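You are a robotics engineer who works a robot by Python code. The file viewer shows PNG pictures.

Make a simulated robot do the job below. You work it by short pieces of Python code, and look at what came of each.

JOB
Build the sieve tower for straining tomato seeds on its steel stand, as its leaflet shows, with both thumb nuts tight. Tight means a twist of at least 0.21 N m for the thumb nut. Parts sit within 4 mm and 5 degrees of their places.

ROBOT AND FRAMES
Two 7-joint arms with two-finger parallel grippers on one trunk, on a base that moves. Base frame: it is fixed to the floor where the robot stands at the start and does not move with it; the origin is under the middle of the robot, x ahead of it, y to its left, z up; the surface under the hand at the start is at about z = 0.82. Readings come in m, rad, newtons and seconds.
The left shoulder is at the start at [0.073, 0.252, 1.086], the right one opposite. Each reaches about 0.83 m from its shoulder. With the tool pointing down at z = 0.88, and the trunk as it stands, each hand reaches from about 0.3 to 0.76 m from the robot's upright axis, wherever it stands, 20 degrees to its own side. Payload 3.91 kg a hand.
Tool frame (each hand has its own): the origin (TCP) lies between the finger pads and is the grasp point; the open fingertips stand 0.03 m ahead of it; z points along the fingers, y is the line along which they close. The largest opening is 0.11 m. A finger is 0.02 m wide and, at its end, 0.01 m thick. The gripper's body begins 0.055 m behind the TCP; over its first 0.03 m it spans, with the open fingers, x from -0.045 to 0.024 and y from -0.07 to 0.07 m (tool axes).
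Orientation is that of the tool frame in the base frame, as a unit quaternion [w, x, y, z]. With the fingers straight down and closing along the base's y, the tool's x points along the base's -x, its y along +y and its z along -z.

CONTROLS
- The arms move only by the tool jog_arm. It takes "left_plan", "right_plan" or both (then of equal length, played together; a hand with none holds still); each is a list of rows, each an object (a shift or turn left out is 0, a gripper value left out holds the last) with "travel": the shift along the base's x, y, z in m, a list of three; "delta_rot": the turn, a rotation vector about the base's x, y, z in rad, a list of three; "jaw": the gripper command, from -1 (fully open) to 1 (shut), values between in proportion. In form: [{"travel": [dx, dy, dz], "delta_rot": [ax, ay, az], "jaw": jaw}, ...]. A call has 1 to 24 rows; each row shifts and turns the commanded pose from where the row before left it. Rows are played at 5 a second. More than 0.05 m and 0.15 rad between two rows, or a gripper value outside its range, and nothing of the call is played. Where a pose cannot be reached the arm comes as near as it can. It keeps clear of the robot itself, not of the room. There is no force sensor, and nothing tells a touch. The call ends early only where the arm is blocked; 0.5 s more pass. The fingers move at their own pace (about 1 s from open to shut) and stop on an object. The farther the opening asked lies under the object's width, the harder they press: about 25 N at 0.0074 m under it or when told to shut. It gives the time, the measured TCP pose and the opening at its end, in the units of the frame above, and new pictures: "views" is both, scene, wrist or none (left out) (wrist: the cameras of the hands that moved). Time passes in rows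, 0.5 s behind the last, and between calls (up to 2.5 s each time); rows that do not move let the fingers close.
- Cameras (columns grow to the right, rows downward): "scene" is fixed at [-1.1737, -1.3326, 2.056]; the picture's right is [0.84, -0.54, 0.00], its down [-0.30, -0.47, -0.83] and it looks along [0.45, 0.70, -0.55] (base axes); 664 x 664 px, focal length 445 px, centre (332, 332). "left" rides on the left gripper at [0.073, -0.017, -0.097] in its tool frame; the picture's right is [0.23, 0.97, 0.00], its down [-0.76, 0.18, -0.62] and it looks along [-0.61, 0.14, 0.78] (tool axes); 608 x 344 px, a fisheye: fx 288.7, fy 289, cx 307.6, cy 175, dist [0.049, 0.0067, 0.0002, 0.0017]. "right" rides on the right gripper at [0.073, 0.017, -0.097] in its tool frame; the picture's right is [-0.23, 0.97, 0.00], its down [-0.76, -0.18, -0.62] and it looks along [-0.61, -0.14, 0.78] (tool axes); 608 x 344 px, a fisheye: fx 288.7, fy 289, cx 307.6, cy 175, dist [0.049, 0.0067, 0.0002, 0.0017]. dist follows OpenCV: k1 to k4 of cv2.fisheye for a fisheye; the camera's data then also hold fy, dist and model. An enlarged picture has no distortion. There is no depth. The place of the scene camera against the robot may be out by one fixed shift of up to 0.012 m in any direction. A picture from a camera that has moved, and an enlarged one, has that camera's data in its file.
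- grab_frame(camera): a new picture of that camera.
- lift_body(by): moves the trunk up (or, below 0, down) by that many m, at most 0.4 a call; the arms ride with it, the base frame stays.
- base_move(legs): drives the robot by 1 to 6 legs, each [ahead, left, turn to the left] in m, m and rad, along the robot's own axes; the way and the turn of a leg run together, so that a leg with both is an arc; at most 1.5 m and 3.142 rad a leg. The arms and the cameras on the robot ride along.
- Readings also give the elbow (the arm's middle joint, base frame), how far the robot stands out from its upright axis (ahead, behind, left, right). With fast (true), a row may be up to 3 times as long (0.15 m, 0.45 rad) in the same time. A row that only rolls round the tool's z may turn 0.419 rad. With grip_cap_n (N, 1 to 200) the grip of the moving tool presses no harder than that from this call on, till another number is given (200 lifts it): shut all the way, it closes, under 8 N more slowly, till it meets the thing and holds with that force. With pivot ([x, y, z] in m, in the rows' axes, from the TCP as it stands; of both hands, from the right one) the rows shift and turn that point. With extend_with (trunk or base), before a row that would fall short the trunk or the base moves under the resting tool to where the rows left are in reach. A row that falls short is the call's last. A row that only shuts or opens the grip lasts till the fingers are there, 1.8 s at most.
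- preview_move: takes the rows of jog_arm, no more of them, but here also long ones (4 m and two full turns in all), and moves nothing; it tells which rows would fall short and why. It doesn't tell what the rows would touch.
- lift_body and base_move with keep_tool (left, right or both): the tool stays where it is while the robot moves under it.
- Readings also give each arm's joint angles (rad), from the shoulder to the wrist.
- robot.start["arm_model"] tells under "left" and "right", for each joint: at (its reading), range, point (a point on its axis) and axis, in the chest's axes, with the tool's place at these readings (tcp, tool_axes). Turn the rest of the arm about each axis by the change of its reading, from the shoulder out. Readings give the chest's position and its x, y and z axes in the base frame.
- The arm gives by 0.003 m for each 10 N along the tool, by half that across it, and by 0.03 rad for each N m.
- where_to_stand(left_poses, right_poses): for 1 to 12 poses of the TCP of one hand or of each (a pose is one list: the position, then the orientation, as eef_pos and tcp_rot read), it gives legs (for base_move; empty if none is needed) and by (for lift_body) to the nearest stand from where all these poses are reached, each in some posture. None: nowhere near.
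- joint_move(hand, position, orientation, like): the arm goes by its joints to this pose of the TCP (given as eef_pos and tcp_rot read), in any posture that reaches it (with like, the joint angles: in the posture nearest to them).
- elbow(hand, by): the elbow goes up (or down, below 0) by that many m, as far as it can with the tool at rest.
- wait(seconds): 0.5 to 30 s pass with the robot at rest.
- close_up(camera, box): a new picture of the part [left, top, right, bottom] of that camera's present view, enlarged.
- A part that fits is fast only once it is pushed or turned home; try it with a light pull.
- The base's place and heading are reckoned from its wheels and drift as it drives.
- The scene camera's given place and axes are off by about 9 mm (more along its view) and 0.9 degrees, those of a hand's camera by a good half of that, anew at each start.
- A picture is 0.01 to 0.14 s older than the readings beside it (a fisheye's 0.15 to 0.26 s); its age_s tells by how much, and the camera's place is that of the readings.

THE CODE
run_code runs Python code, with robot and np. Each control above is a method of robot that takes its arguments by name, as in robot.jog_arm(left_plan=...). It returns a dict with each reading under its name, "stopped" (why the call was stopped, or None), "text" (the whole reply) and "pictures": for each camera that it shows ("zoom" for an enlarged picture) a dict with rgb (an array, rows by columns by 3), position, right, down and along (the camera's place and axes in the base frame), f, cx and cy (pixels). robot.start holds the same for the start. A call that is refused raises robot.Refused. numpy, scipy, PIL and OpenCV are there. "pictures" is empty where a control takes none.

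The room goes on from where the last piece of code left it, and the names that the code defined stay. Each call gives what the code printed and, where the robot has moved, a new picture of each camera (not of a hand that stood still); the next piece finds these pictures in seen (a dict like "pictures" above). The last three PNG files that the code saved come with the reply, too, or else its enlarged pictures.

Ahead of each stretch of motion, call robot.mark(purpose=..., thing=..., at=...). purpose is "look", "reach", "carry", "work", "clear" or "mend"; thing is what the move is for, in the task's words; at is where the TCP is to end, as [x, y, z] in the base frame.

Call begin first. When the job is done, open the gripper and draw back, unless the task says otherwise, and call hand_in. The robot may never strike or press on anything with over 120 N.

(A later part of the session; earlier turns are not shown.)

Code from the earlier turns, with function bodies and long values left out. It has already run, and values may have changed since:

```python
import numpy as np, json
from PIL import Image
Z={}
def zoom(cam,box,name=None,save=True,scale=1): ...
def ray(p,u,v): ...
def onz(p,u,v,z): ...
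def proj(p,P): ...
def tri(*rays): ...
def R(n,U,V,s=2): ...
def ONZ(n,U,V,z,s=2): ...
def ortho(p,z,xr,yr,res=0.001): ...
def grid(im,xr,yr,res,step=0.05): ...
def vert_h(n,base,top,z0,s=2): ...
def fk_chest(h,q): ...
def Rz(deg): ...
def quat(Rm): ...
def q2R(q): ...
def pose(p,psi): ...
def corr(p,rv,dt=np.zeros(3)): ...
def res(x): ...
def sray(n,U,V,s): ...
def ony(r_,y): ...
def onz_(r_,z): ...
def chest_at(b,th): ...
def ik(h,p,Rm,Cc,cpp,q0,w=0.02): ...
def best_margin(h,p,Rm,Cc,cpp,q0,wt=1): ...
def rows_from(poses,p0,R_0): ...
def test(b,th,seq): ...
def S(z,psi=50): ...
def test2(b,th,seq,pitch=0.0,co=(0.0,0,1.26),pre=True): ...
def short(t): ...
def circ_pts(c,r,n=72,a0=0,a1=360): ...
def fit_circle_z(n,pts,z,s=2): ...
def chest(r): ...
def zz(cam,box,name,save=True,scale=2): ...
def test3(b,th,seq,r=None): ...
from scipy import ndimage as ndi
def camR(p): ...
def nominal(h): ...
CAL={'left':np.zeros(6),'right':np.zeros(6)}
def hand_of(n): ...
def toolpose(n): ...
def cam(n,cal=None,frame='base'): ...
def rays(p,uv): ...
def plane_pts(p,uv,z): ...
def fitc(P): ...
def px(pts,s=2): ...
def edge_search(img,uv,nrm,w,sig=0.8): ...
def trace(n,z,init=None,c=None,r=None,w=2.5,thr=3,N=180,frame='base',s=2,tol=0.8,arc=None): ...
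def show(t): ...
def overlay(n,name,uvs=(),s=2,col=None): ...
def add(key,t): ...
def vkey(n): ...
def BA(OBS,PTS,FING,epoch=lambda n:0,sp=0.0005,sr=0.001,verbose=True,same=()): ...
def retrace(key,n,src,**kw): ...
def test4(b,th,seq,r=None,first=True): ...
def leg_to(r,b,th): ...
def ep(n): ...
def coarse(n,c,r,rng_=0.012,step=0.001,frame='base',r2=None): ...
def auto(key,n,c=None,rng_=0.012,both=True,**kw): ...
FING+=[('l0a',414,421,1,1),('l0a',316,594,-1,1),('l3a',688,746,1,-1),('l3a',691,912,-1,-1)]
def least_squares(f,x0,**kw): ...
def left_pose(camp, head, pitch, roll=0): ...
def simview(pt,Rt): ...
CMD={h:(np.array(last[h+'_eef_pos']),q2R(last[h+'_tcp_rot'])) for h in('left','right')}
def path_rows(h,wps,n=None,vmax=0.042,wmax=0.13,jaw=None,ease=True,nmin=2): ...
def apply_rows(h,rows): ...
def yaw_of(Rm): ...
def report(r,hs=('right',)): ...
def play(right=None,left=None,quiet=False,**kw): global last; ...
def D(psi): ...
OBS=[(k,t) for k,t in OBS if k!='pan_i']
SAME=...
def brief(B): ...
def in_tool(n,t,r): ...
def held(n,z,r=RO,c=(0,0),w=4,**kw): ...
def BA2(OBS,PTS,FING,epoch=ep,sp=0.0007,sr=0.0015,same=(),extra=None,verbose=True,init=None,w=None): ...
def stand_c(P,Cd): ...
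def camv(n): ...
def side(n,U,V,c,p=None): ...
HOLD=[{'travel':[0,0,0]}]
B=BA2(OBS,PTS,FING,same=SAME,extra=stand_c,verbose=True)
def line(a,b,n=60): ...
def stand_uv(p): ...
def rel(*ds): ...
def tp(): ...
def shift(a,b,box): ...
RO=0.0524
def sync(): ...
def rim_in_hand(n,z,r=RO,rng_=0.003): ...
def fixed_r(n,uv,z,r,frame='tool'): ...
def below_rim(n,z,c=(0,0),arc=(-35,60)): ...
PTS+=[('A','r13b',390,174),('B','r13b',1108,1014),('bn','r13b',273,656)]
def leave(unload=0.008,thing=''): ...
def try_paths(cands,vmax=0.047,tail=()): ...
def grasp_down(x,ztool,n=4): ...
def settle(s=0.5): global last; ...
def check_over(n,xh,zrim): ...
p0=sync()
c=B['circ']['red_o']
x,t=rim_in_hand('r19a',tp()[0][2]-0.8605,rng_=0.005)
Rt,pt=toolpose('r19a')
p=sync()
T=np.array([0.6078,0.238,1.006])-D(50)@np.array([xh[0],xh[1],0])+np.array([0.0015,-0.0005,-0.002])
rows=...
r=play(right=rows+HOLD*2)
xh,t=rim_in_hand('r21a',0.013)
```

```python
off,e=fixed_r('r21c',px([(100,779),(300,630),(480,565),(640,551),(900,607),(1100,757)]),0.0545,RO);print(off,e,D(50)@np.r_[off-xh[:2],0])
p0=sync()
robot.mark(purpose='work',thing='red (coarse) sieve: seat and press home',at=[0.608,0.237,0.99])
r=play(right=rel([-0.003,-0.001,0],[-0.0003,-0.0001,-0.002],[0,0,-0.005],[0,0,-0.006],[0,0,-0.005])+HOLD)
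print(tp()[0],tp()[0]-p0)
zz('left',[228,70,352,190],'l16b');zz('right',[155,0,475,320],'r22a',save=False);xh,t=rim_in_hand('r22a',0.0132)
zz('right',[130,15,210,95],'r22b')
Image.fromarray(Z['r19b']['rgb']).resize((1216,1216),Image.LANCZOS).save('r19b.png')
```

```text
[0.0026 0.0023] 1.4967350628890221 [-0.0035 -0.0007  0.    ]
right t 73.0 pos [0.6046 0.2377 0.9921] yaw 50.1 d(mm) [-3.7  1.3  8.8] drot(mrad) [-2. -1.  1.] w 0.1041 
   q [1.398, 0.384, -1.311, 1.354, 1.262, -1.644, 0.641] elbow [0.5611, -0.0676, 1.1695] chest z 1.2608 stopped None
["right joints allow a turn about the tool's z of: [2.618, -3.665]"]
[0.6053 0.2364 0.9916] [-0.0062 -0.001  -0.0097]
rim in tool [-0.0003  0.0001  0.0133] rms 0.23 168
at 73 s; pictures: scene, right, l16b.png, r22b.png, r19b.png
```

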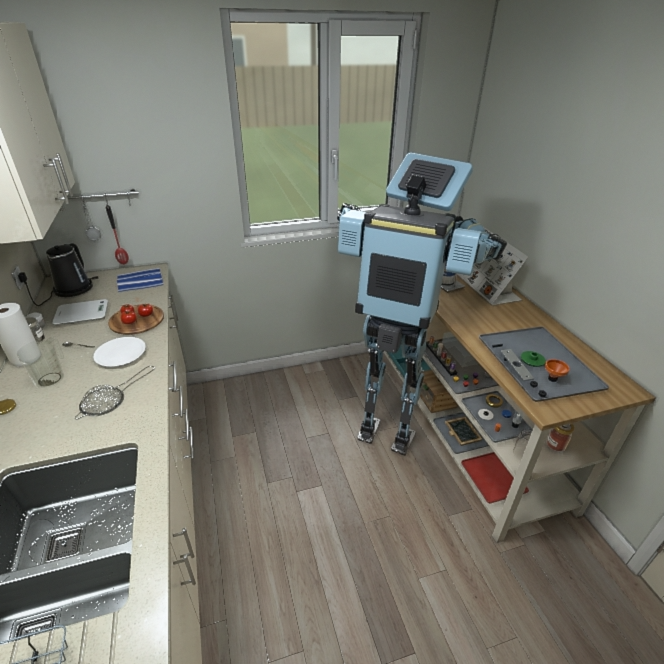

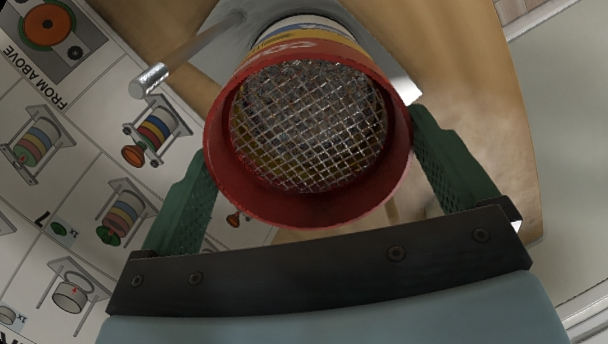

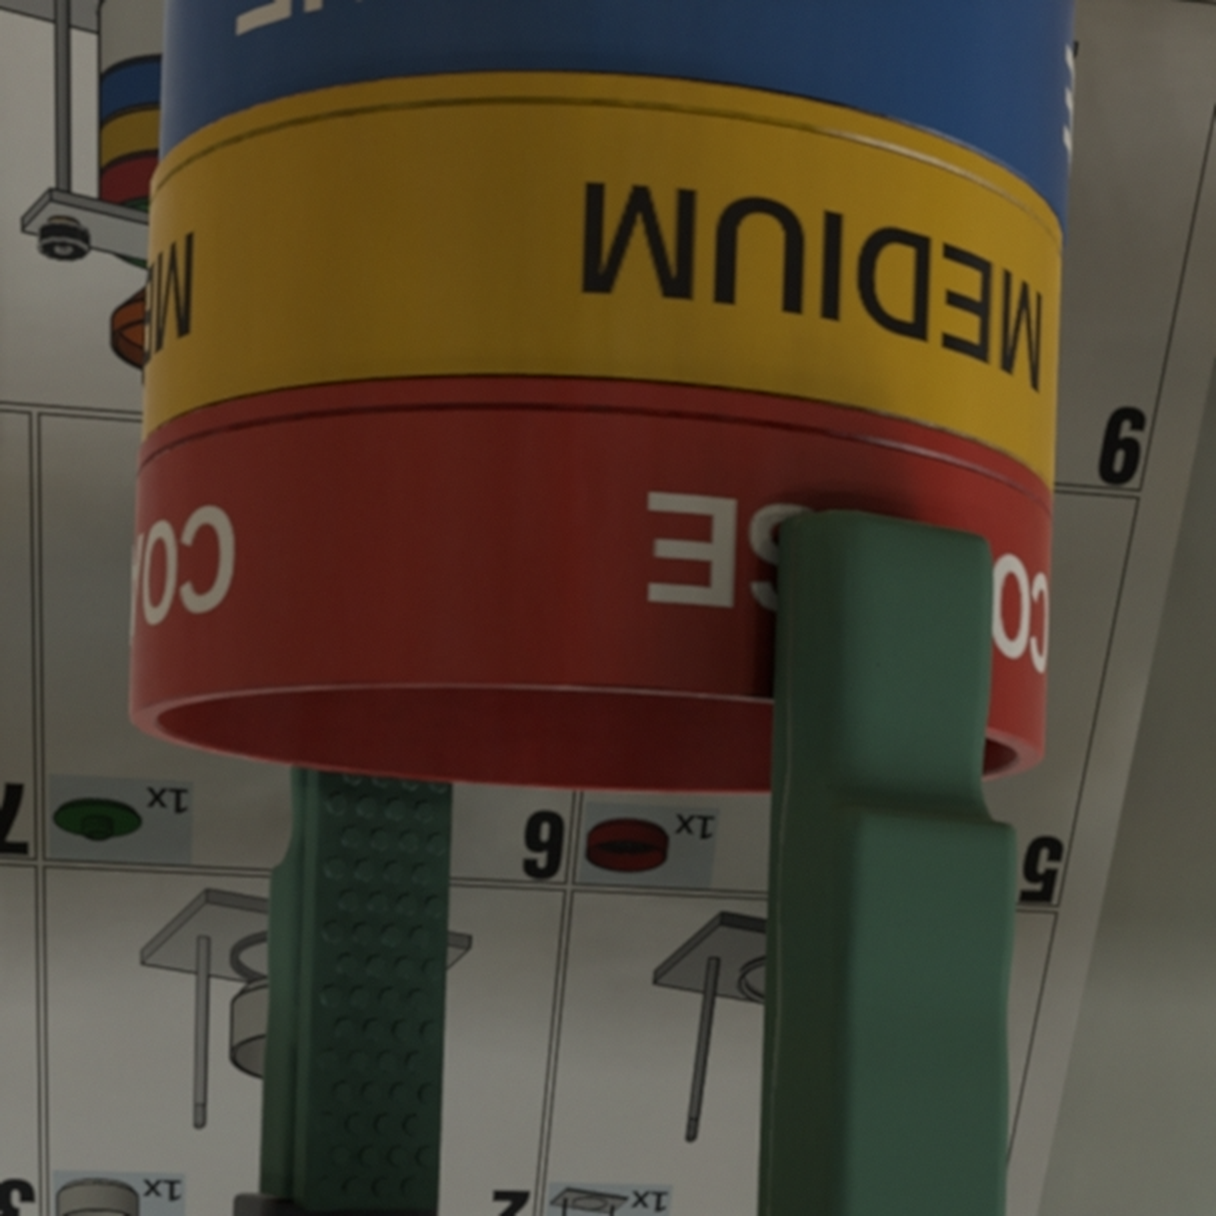

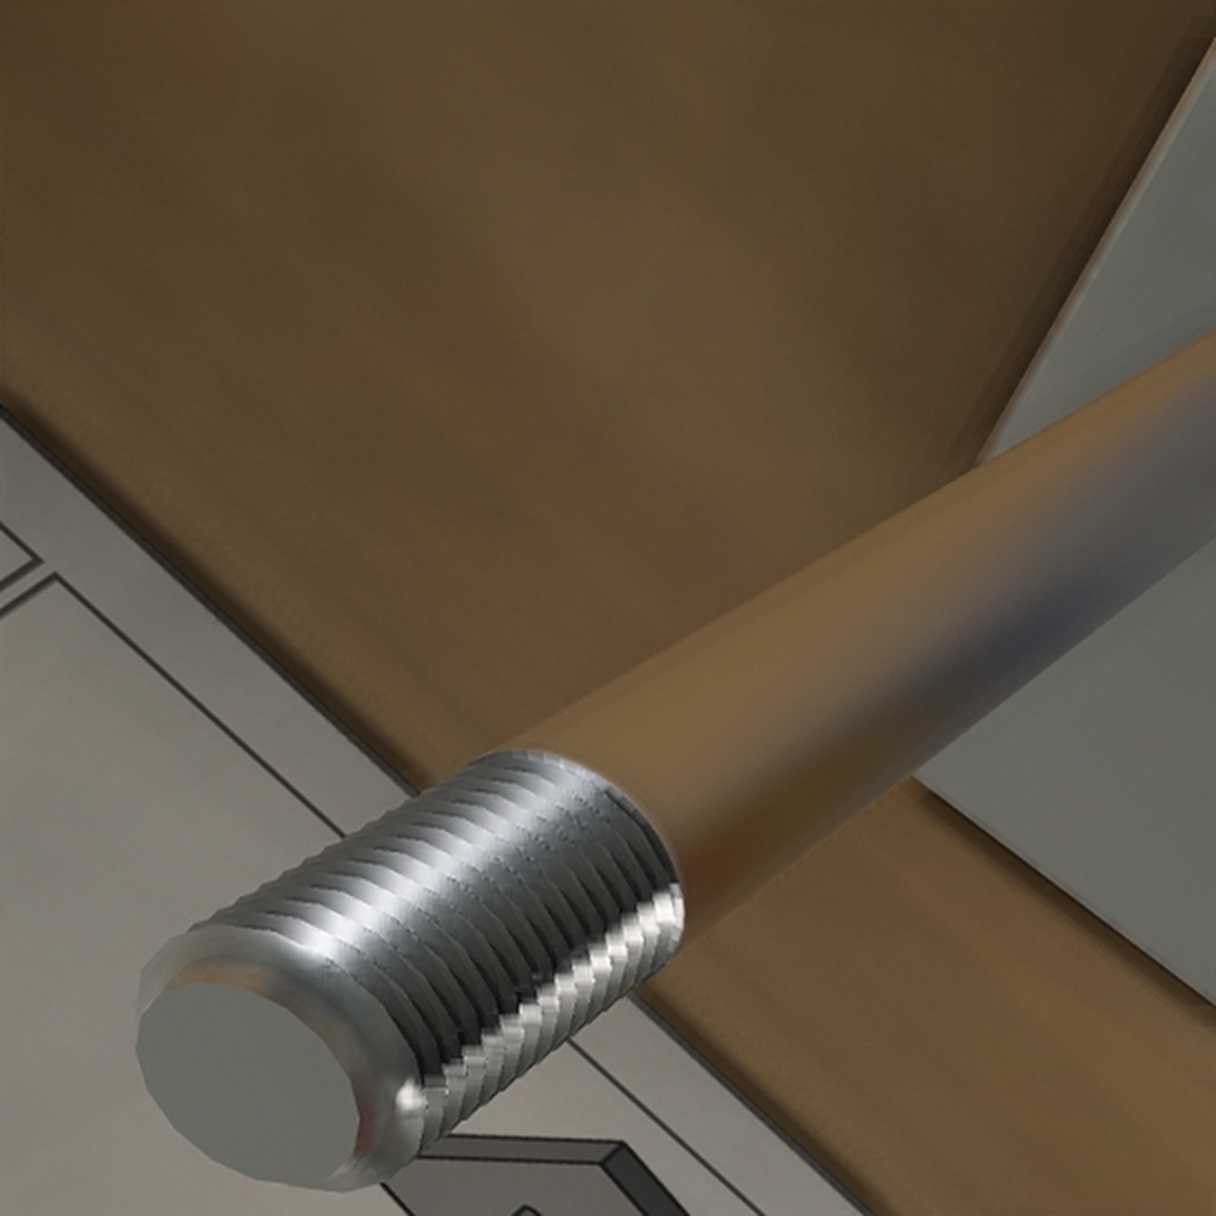

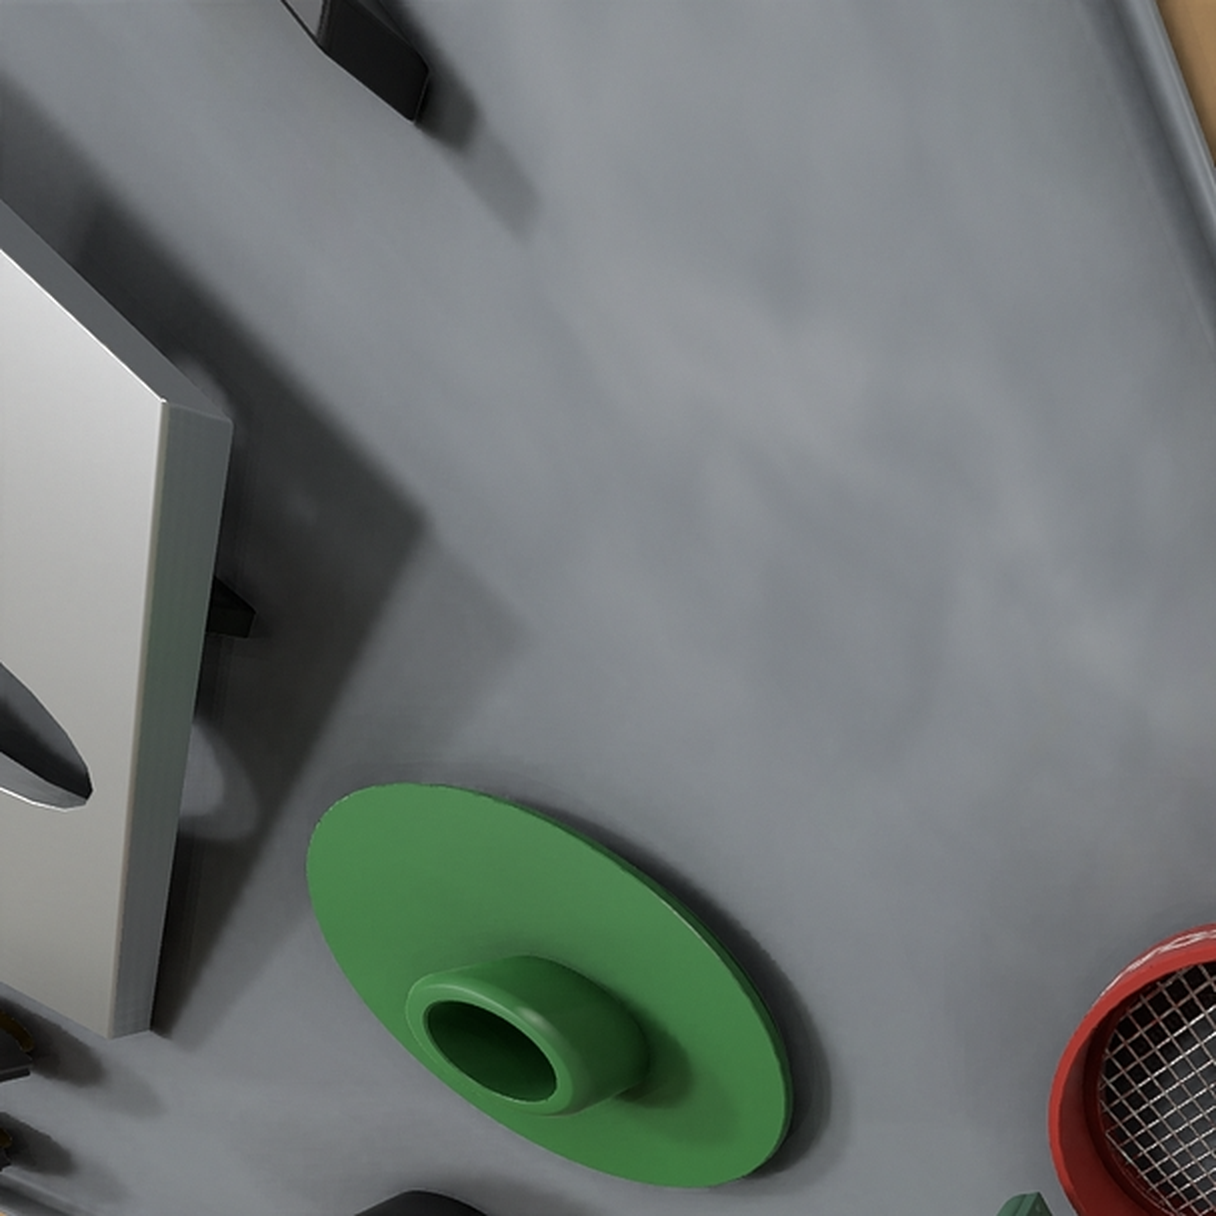

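```python
PTS+=[('rn','r22b',248,1083),('c2','r19b',164,402),('c4','r19b',110,1037)]
r=leave(0.008,'red (coarse) sieve')
zz('right',[130,0,480,290],'r23a')
c=B['circ']['neck_i'];print(c)
robot.mark(purpose='reach',thing='green lid',at=[c[0],c[1],0.87])
rows=try_paths([[([0.604,0.225,1.055],D(49)),([0.597,0.14,1.062],D(42)),([0.595,-0.03,1.0],D(18)),([0.575,-0.26,0.955],D(-18)),([c[0]+0.012,c[1]+0.012,0.922],D(-53)),([c[0],c[1],0.9],D(-55))]],vmax=0.048)
for i,w in enumerate(rows): w['jaw']=-1.0 if i<3 else 0.0
r=play(right=rows+HOLD*2);print(tp()[0]-CMD['right'][0])
zz('right',[175,0,455,280],'r24a');zz('right',[30,0,230,200],'r24b')
```

```text
[ 0.4214 -0.4969  0.8566  0.0125]
20 every row is in reach
right t 78.9 pos [ 0.4178 -0.4953  0.9033] yaw -55.2 d(mm) [-3.6  1.6  3.3] drot(mrad) [ 1.  2. -3.] w 0.0547 
   q [1.065, 2.262, -2.087, 1.929, 1.735, -0.497, 1.005] elbow [0.2684, -0.4725, 1.3603] chest z 1.2606 stopped None
["right joints allow a turn about the tool's z of: [2.793, -4.014]"]
[-0.003  -0.0005  0.0022]
at 79 s; pictures: scene, right, r23a.png, r24a.png, r24b.png
```

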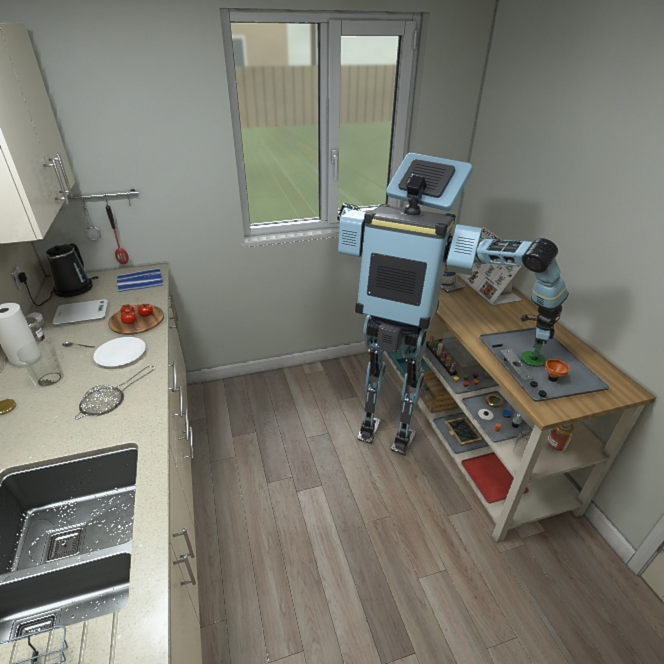

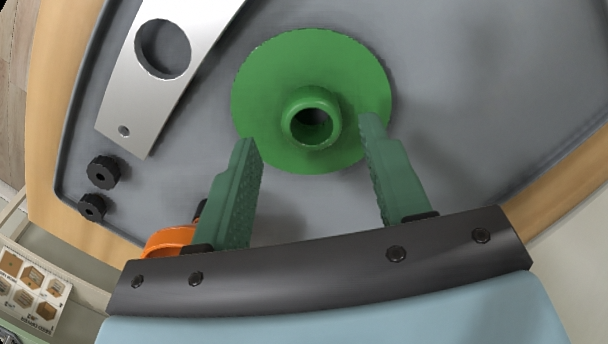

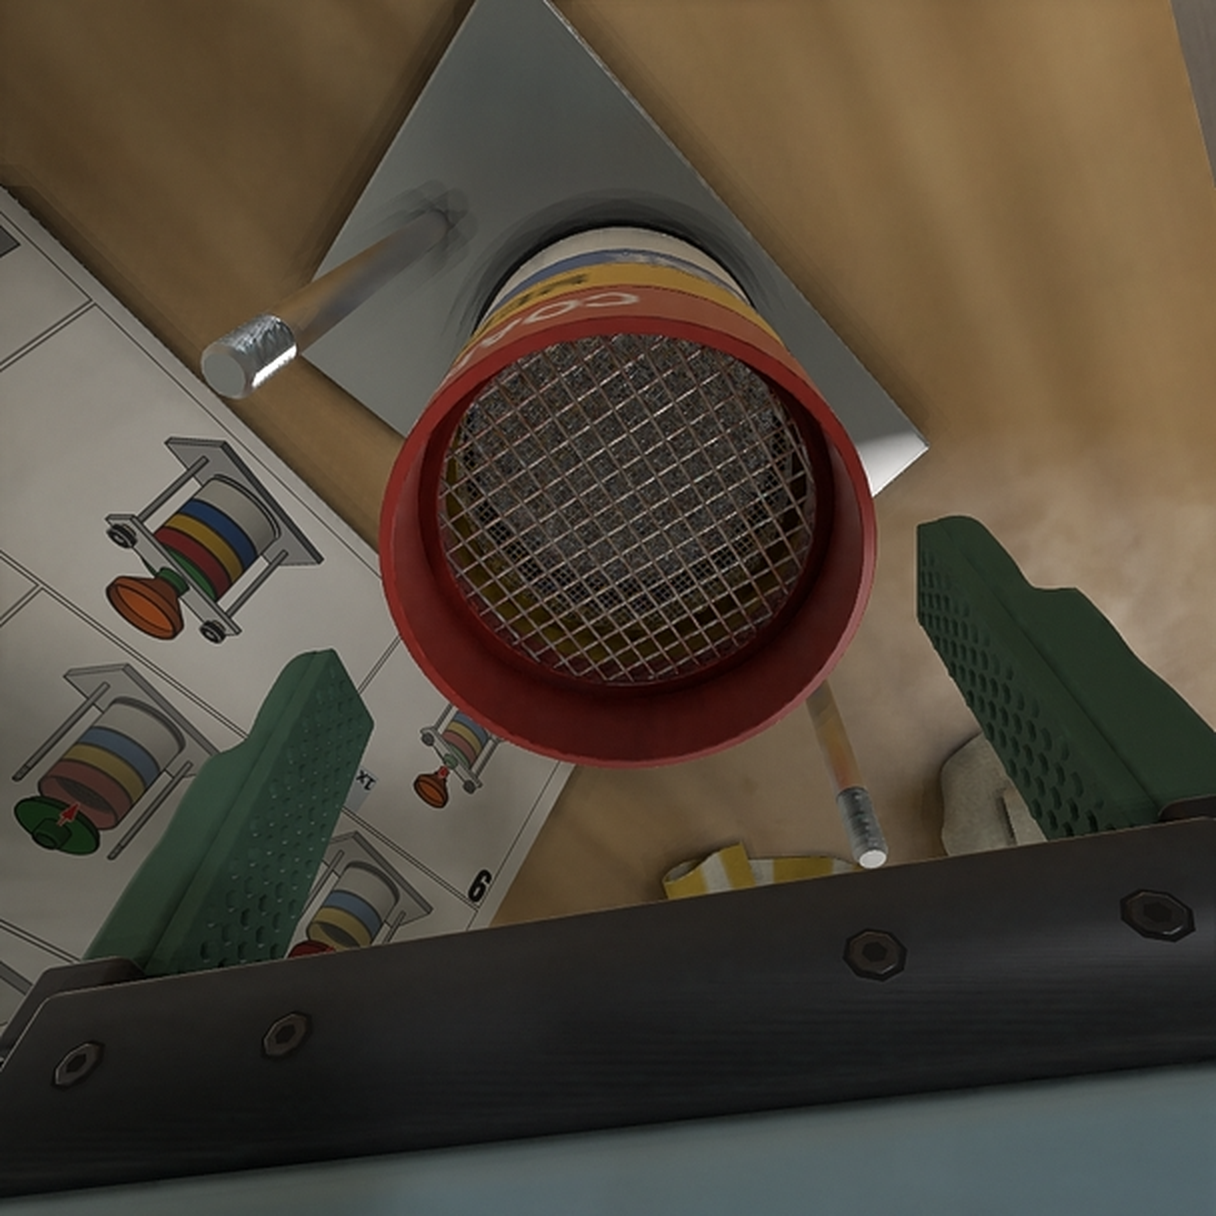

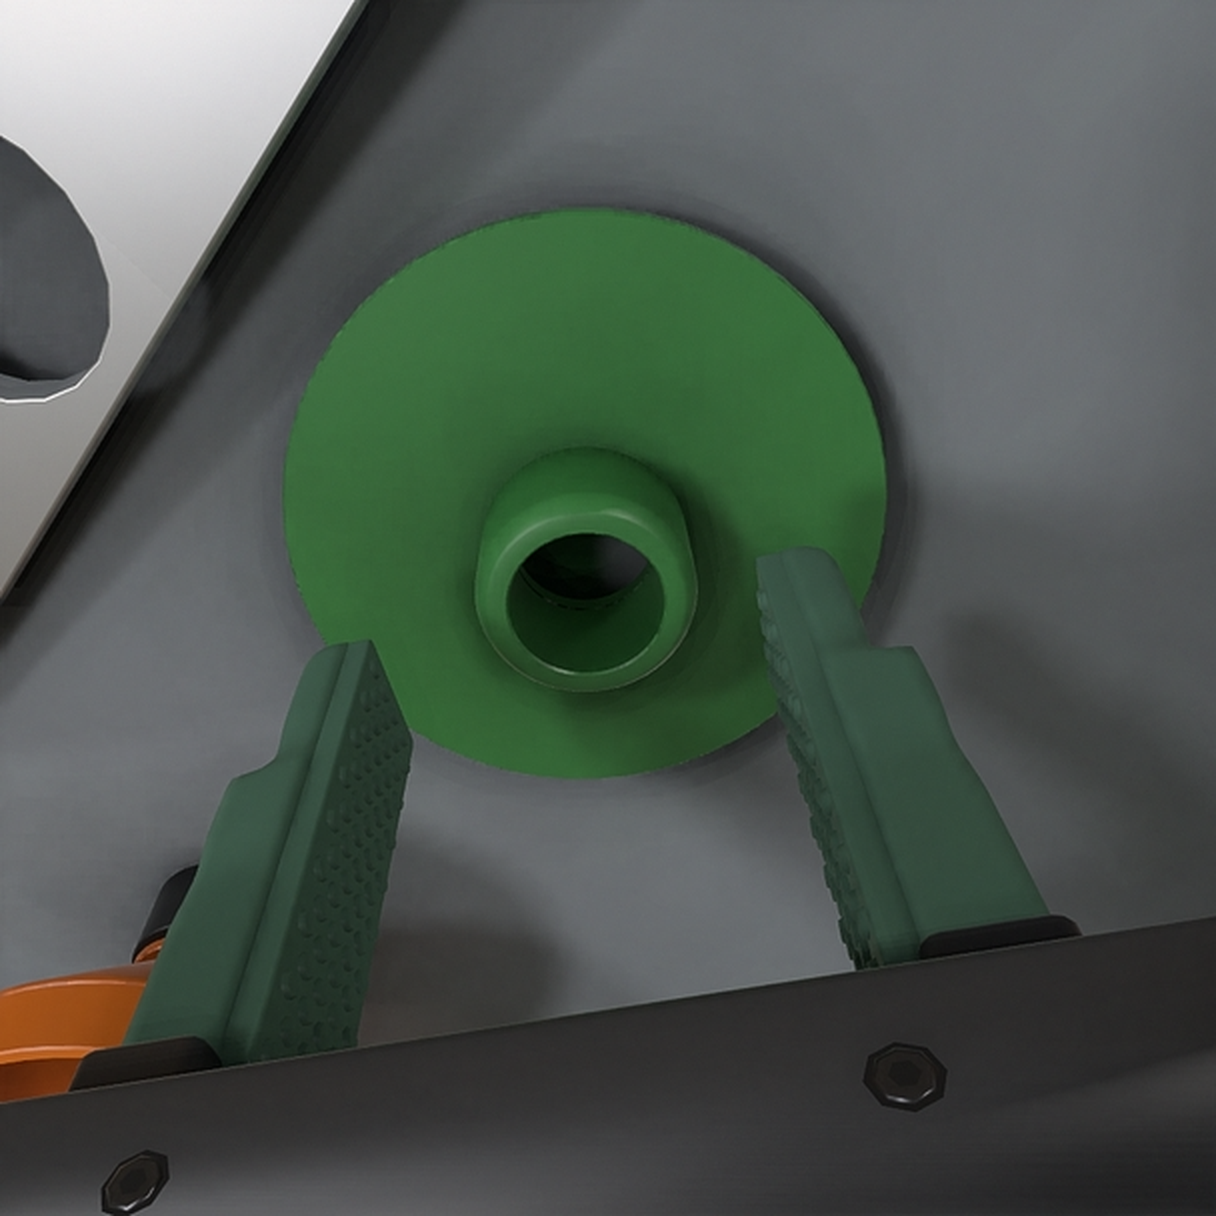

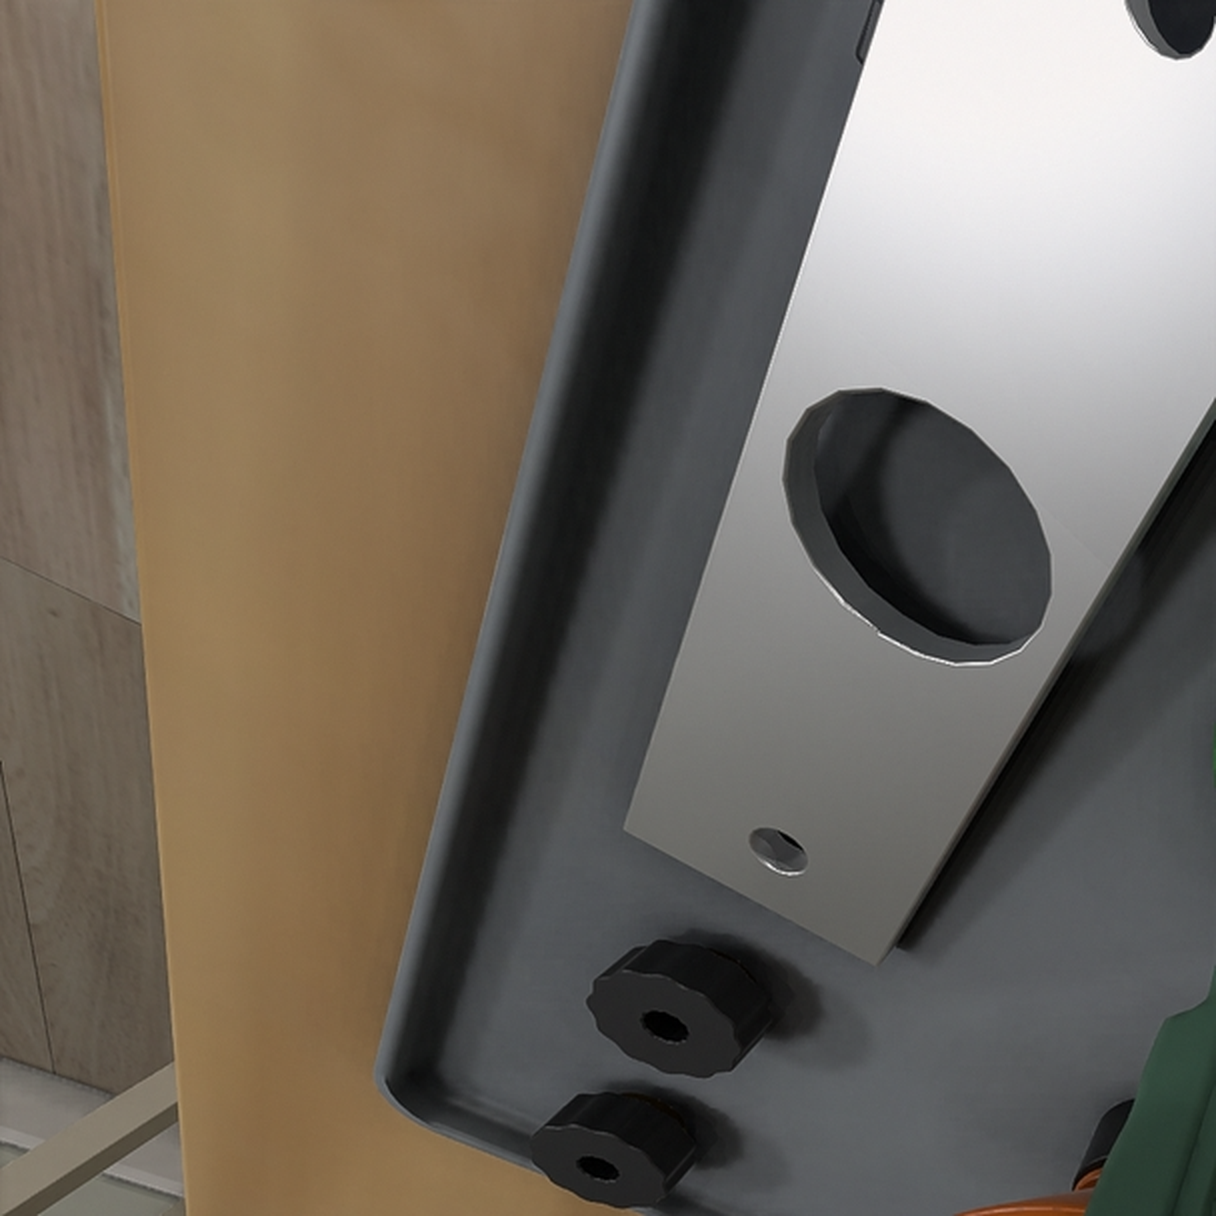

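```python
PTS+=[('c3','r24b',623,829),('c4','r24b',877,966),('h-','r24b',779,851),('n1','r24b',665,1026),('n2','r24b',597,1167)]
Rt,pt=toolpose('r24a')
tn=trace('r24a',pt[2]-0.8566,[(506,603),(585,675),(665,603),(585,533)],frame='tool');xn,e=in_tool('r24a',tn,0.0125);print('neck',xn,e,tn['r'],pt+Rt@xn)
add('neck_i',trace('r24a',0.8566,[(506,603),(585,675),(665,603),(585,533)]))
td=trace('r24a',0.066,[(284,490),(585,779),(886,490),(585,209)],frame='tool');xd,e=in_tool('r24a',td,RO);print('disc',xd,e,pt+Rt@xd)
tr=trace('r23a',0.978,[(380,560),(627,767),(878,540),(620,314),(450,700)]);show(tr)
p=cam('r23a');a=plane_pts(p,px([(222,371),(873,859)]),1.0062)[0];print(a,a.mean(0),np.linalg.norm(a[0]-a[1]))
B=BA2(OBS,PTS,FING,same=SAME,extra=stand_c,verbose=False);brief(B)
```

```text
neck [-0.0001  0.0021  0.045 ] 0.23081682371785556 0.012549954626947383 [ 0.4201 -0.4963  0.8572]
r24a [ 0.4202 -0.4966  0.8566] 0.01254 rms 0.26 180
disc [-0.0003  0.0021  0.0672] 0.2831066780874162 [ 0.4201 -0.4964  0.835 ]
r23a [0.6065 0.2367 0.978 ] 0.05321 rms 0.25 178
[[0.6021 0.1571 1.0062]
 [0.6174 0.3169 1.0062]] [0.6098 0.237  1.0062] 0.16051172154804197
right [-0.0051  0.004   0.0015  0.0062  0.0007 -0.005 ] sd [0.0007 0.0007 0.0012 0.0003 0.0002 0.0006]
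left [ 0.0033  0.0022 -0.0024  0.0026  0.0019  0.0003] sd [0.0011 0.0011 0.0011 0.0004 0.0003 0.0006]
fing [0.0097 0.0557 0.0299] ep [ 0.0008  0.0002 -0.005   0.0003  0.0006 -0.0034]
bad [('A', 'l0a', array([-0.4, -1.1])), ('B', 'l0a', array([-1., -1.])), ('C', 'l0a', array([1.2, 0.7])), ('rn', 'l0a', array([-0.7,  1.2])), ('C', 'l2a', array([ 1.3, -0.1])), ('D', 'l2a', array([-1.2, -0.2])), ('rf', 'l3a', array([-0.4,  0.9])), ('bn', 'r8c', array([ 1.1, -3. ])), ('D', 'l6c', array([-0.9,  0.6])), ('A', 'r13b', array([-1. , -0.3])), ('B', 'r13b', array([1. , 1.4])), ('bn', 'r13b', array([3.1, 0.1]))]
right [-0.0051  0.004   0.0015  0.0062  0.0007 -0.005 ] left [ 0.0033  0.0022 -0.0024  0.0026  0.0019  0.0003]
blu_o [ 0.4668 -0.3558  0.8607  0.0524]
fun_i [ 0.3797 -0.6251  0.8967  0.0419]
fun_o [ 0.3797 -0.6252  0.8967  0.0449]
neck_i [ 0.4206 -0.4964  0.8572  0.0125]
panH [0.6057 0.2333 0.9052 0.0523]
pan_o [ 0.5439 -0.5467  0.8786  0.0524]
red_o [ 0.5858 -0.4073  0.8607  0.0524]
yel_o [ 0.4908 -0.6704  0.8607  0.0523]
A [0.5352 0.1445 0.8321]
B [0.5538 0.3413 0.8322]
C [0.6624 0.1324 0.832 ]
D [0.6809 0.3294 0.832 ]
bf [0.6155 0.3142 0.8322]
bn [0.6011 0.1592 0.8321]
c1 [ 0.3298 -0.3901  0.8472]
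c2 [ 0.3761 -0.4069  0.8472]
c3 [ 0.2654 -0.5672  0.8312]
c4 [ 0.3116 -0.5841  0.8309]
h+ [ 0.3472 -0.4142  0.846 ]
h- [ 0.2941 -0.5601  0.8326]
n1 [ 0.2742 -0.6084  0.841 ]
n2 [ 0.2543 -0.6635  0.8409]
rf [0.6154 0.3141 1.0059]
rn [0.6009 0.1592 1.0061]
at 79 s; pictures: none, as the robot has not moved
```

```python
CAL['right']=B['right'].copy();CAL['left']=B['left'].copy();STC=(B['pts']['rn']+B['pts']['rf'])/2
robot.mark(purpose='reach',thing='green lid',at=[0.42,-0.4964,0.8707])
r=grasp_down(xn,0.0135)
zz('right',[175,0,455,280],'r25a')
def circ_in_hand(n,z,r,rng_=0.004,dzr=0.003):
    p=cam(n,frame='tool');img=p['rgb'].astype(float)
    g=np.minimum(np.sqrt(sum(ndi.gaussian_gradient_magnitude(img[...,k],1.0)**2 for k in range(3))),10)
    best=(-1,)
    for dz in np.arange(-dzr,dzr+1e-9,0.001):
        base=circ_pts([0,0,z+dz],r,72)
        for dx in np.arange(-rng_,rng_+1e-9,0.0003):
            for dy in np.arange(-rng_,rng_+1e-9,0.0003):
                uv=proj(p,base+[dx,dy,0]);s=ndi.map_coordinates(g,[uv[:,1],uv[:,0]],order=1).sum()
                if s>best[0]: best=(s,dx,dy,dz)
    t=trace(n,z+best[3],c=np.array(best[1:3]),r=r,w=2.5,frame='tool');x,e=in_tool(n,t,r);print('circle in tool',x,'rms %.2f'%e,t['k']);return x,t
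xh,t=circ_in_hand('r25a',0.0135,0.0125);xd,td=circ_in_hand('r25a',0.0355,RO)
overlay('r25a','r25a',[t['uv'],td['uv']])
```

```text
right t 81.2 pos [ 0.4207 -0.4944  0.8723] yaw -55.2 d(mm) [0.5 1.9 1.6] drot(mrad) [ 0.  4. -3.] w 0.035 
   q [1.087, 2.168, -2.169, 1.876, 1.703, -0.421, 1.054] elbow [0.291, -0.4761, 1.3399] chest z 1.2606 stopped None
["right joints allow a turn about the tool's z of: [2.793, -4.014]"]
circle in tool [-0.0006  0.0001  0.0141] rms 0.21 171
circle in tool [-0.0004  0.0002  0.0358] rms 0.27 133
at 81 s; pictures: scene, right, r25a.png
```

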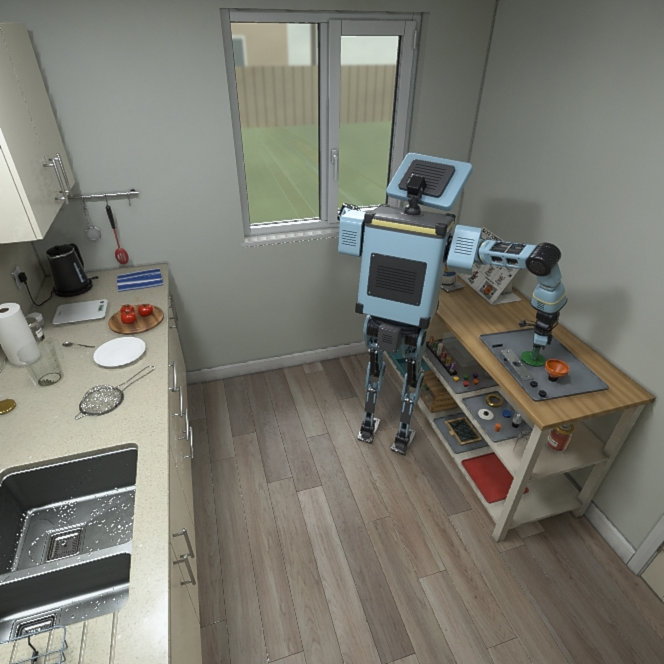

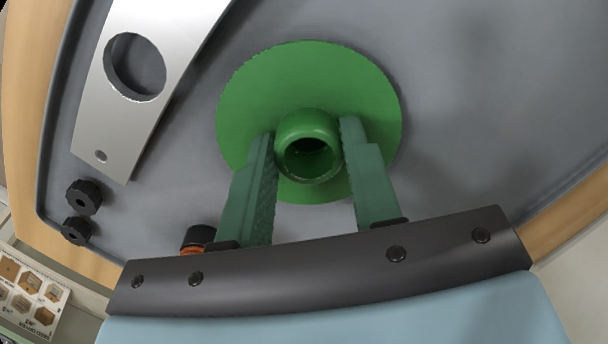

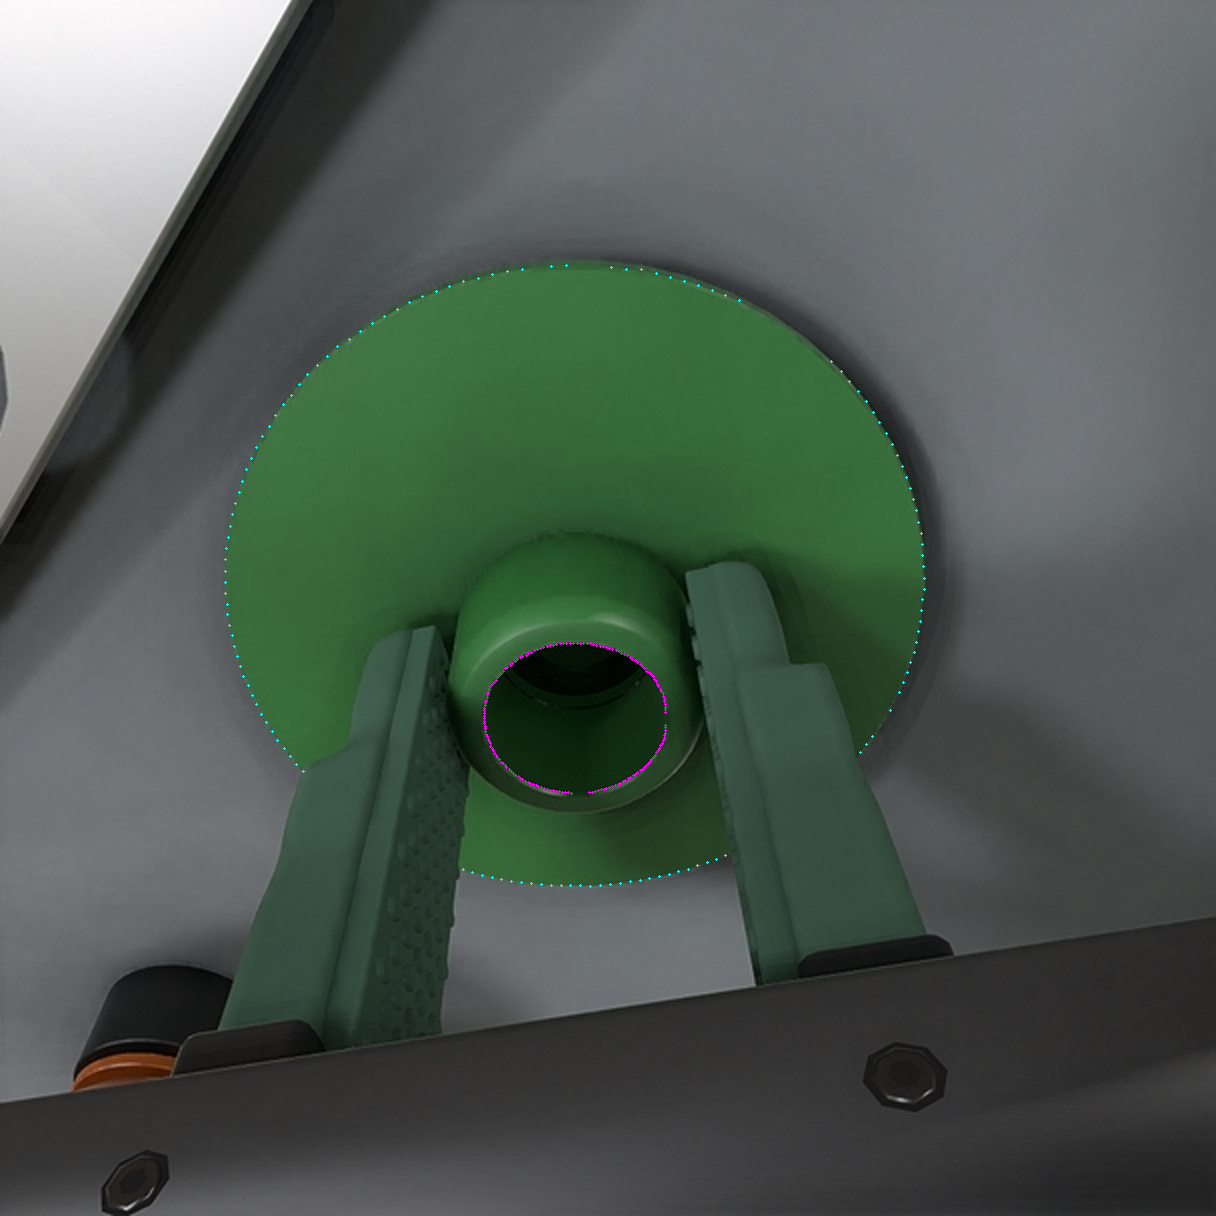

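```python
p=sync()
T=np.array([0.6065,0.2365,1.033])-D(50)@np.array([xd[0],xd[1],0])-np.array([0.0025,0.0005,-0.002])
rows=try_paths([[(p+[0.004,0.005,0.03],D(-54)),([0.575,-0.27,0.945],D(-17)),([0.593,-0.06,0.99],D(15)),([0.596,0.08,1.07],D(36)),([0.602,0.19,1.076],D(47)),([T[0],T[1],1.055],D(50)),(T,D(50))]],vmax=0.047)
robot.mark(purpose='carry',thing='green lid',at=[0.607,0.237,1.018])
r=play(right=rows+HOLD*2);print(tp()[0],tp()[0]-CMD['right'][0])
zz('right',[130,0,480,290],'r26a');zz('right',[235,0,385,75],'r26c',save=False);zz('left',[200,80,380,220],'l17b')
xd,td=circ_in_hand('r26a',0.0358,RO)
check_over('r26c',xd,0.978)
```

```text
21 every row is in reach
right t 86.1 pos [0.6024 0.2375 1.0333] yaw 49.9 d(mm) [-1.5  2.  -1.7] drot(mrad) [ 4. -0. -2.] w 0.035 
   q [1.464, 0.4, -1.293, 1.401, 1.318, -1.703, 0.674] elbow [0.5644, -0.0684, 1.192] chest z 1.2607 stopped None
["right joints allow a turn about the tool's z of: [2.443, -3.665]"]
[0.6026 0.2366 1.0335] [-0.0013  0.0011 -0.0015]
circle in tool [-0.0004  0.0003  0.0359] rms 0.27 117
lower rim at tool z 0.05548360795475382
at 86 s; pictures: scene, right, r26a.png, l17b.png, r26c.png
```

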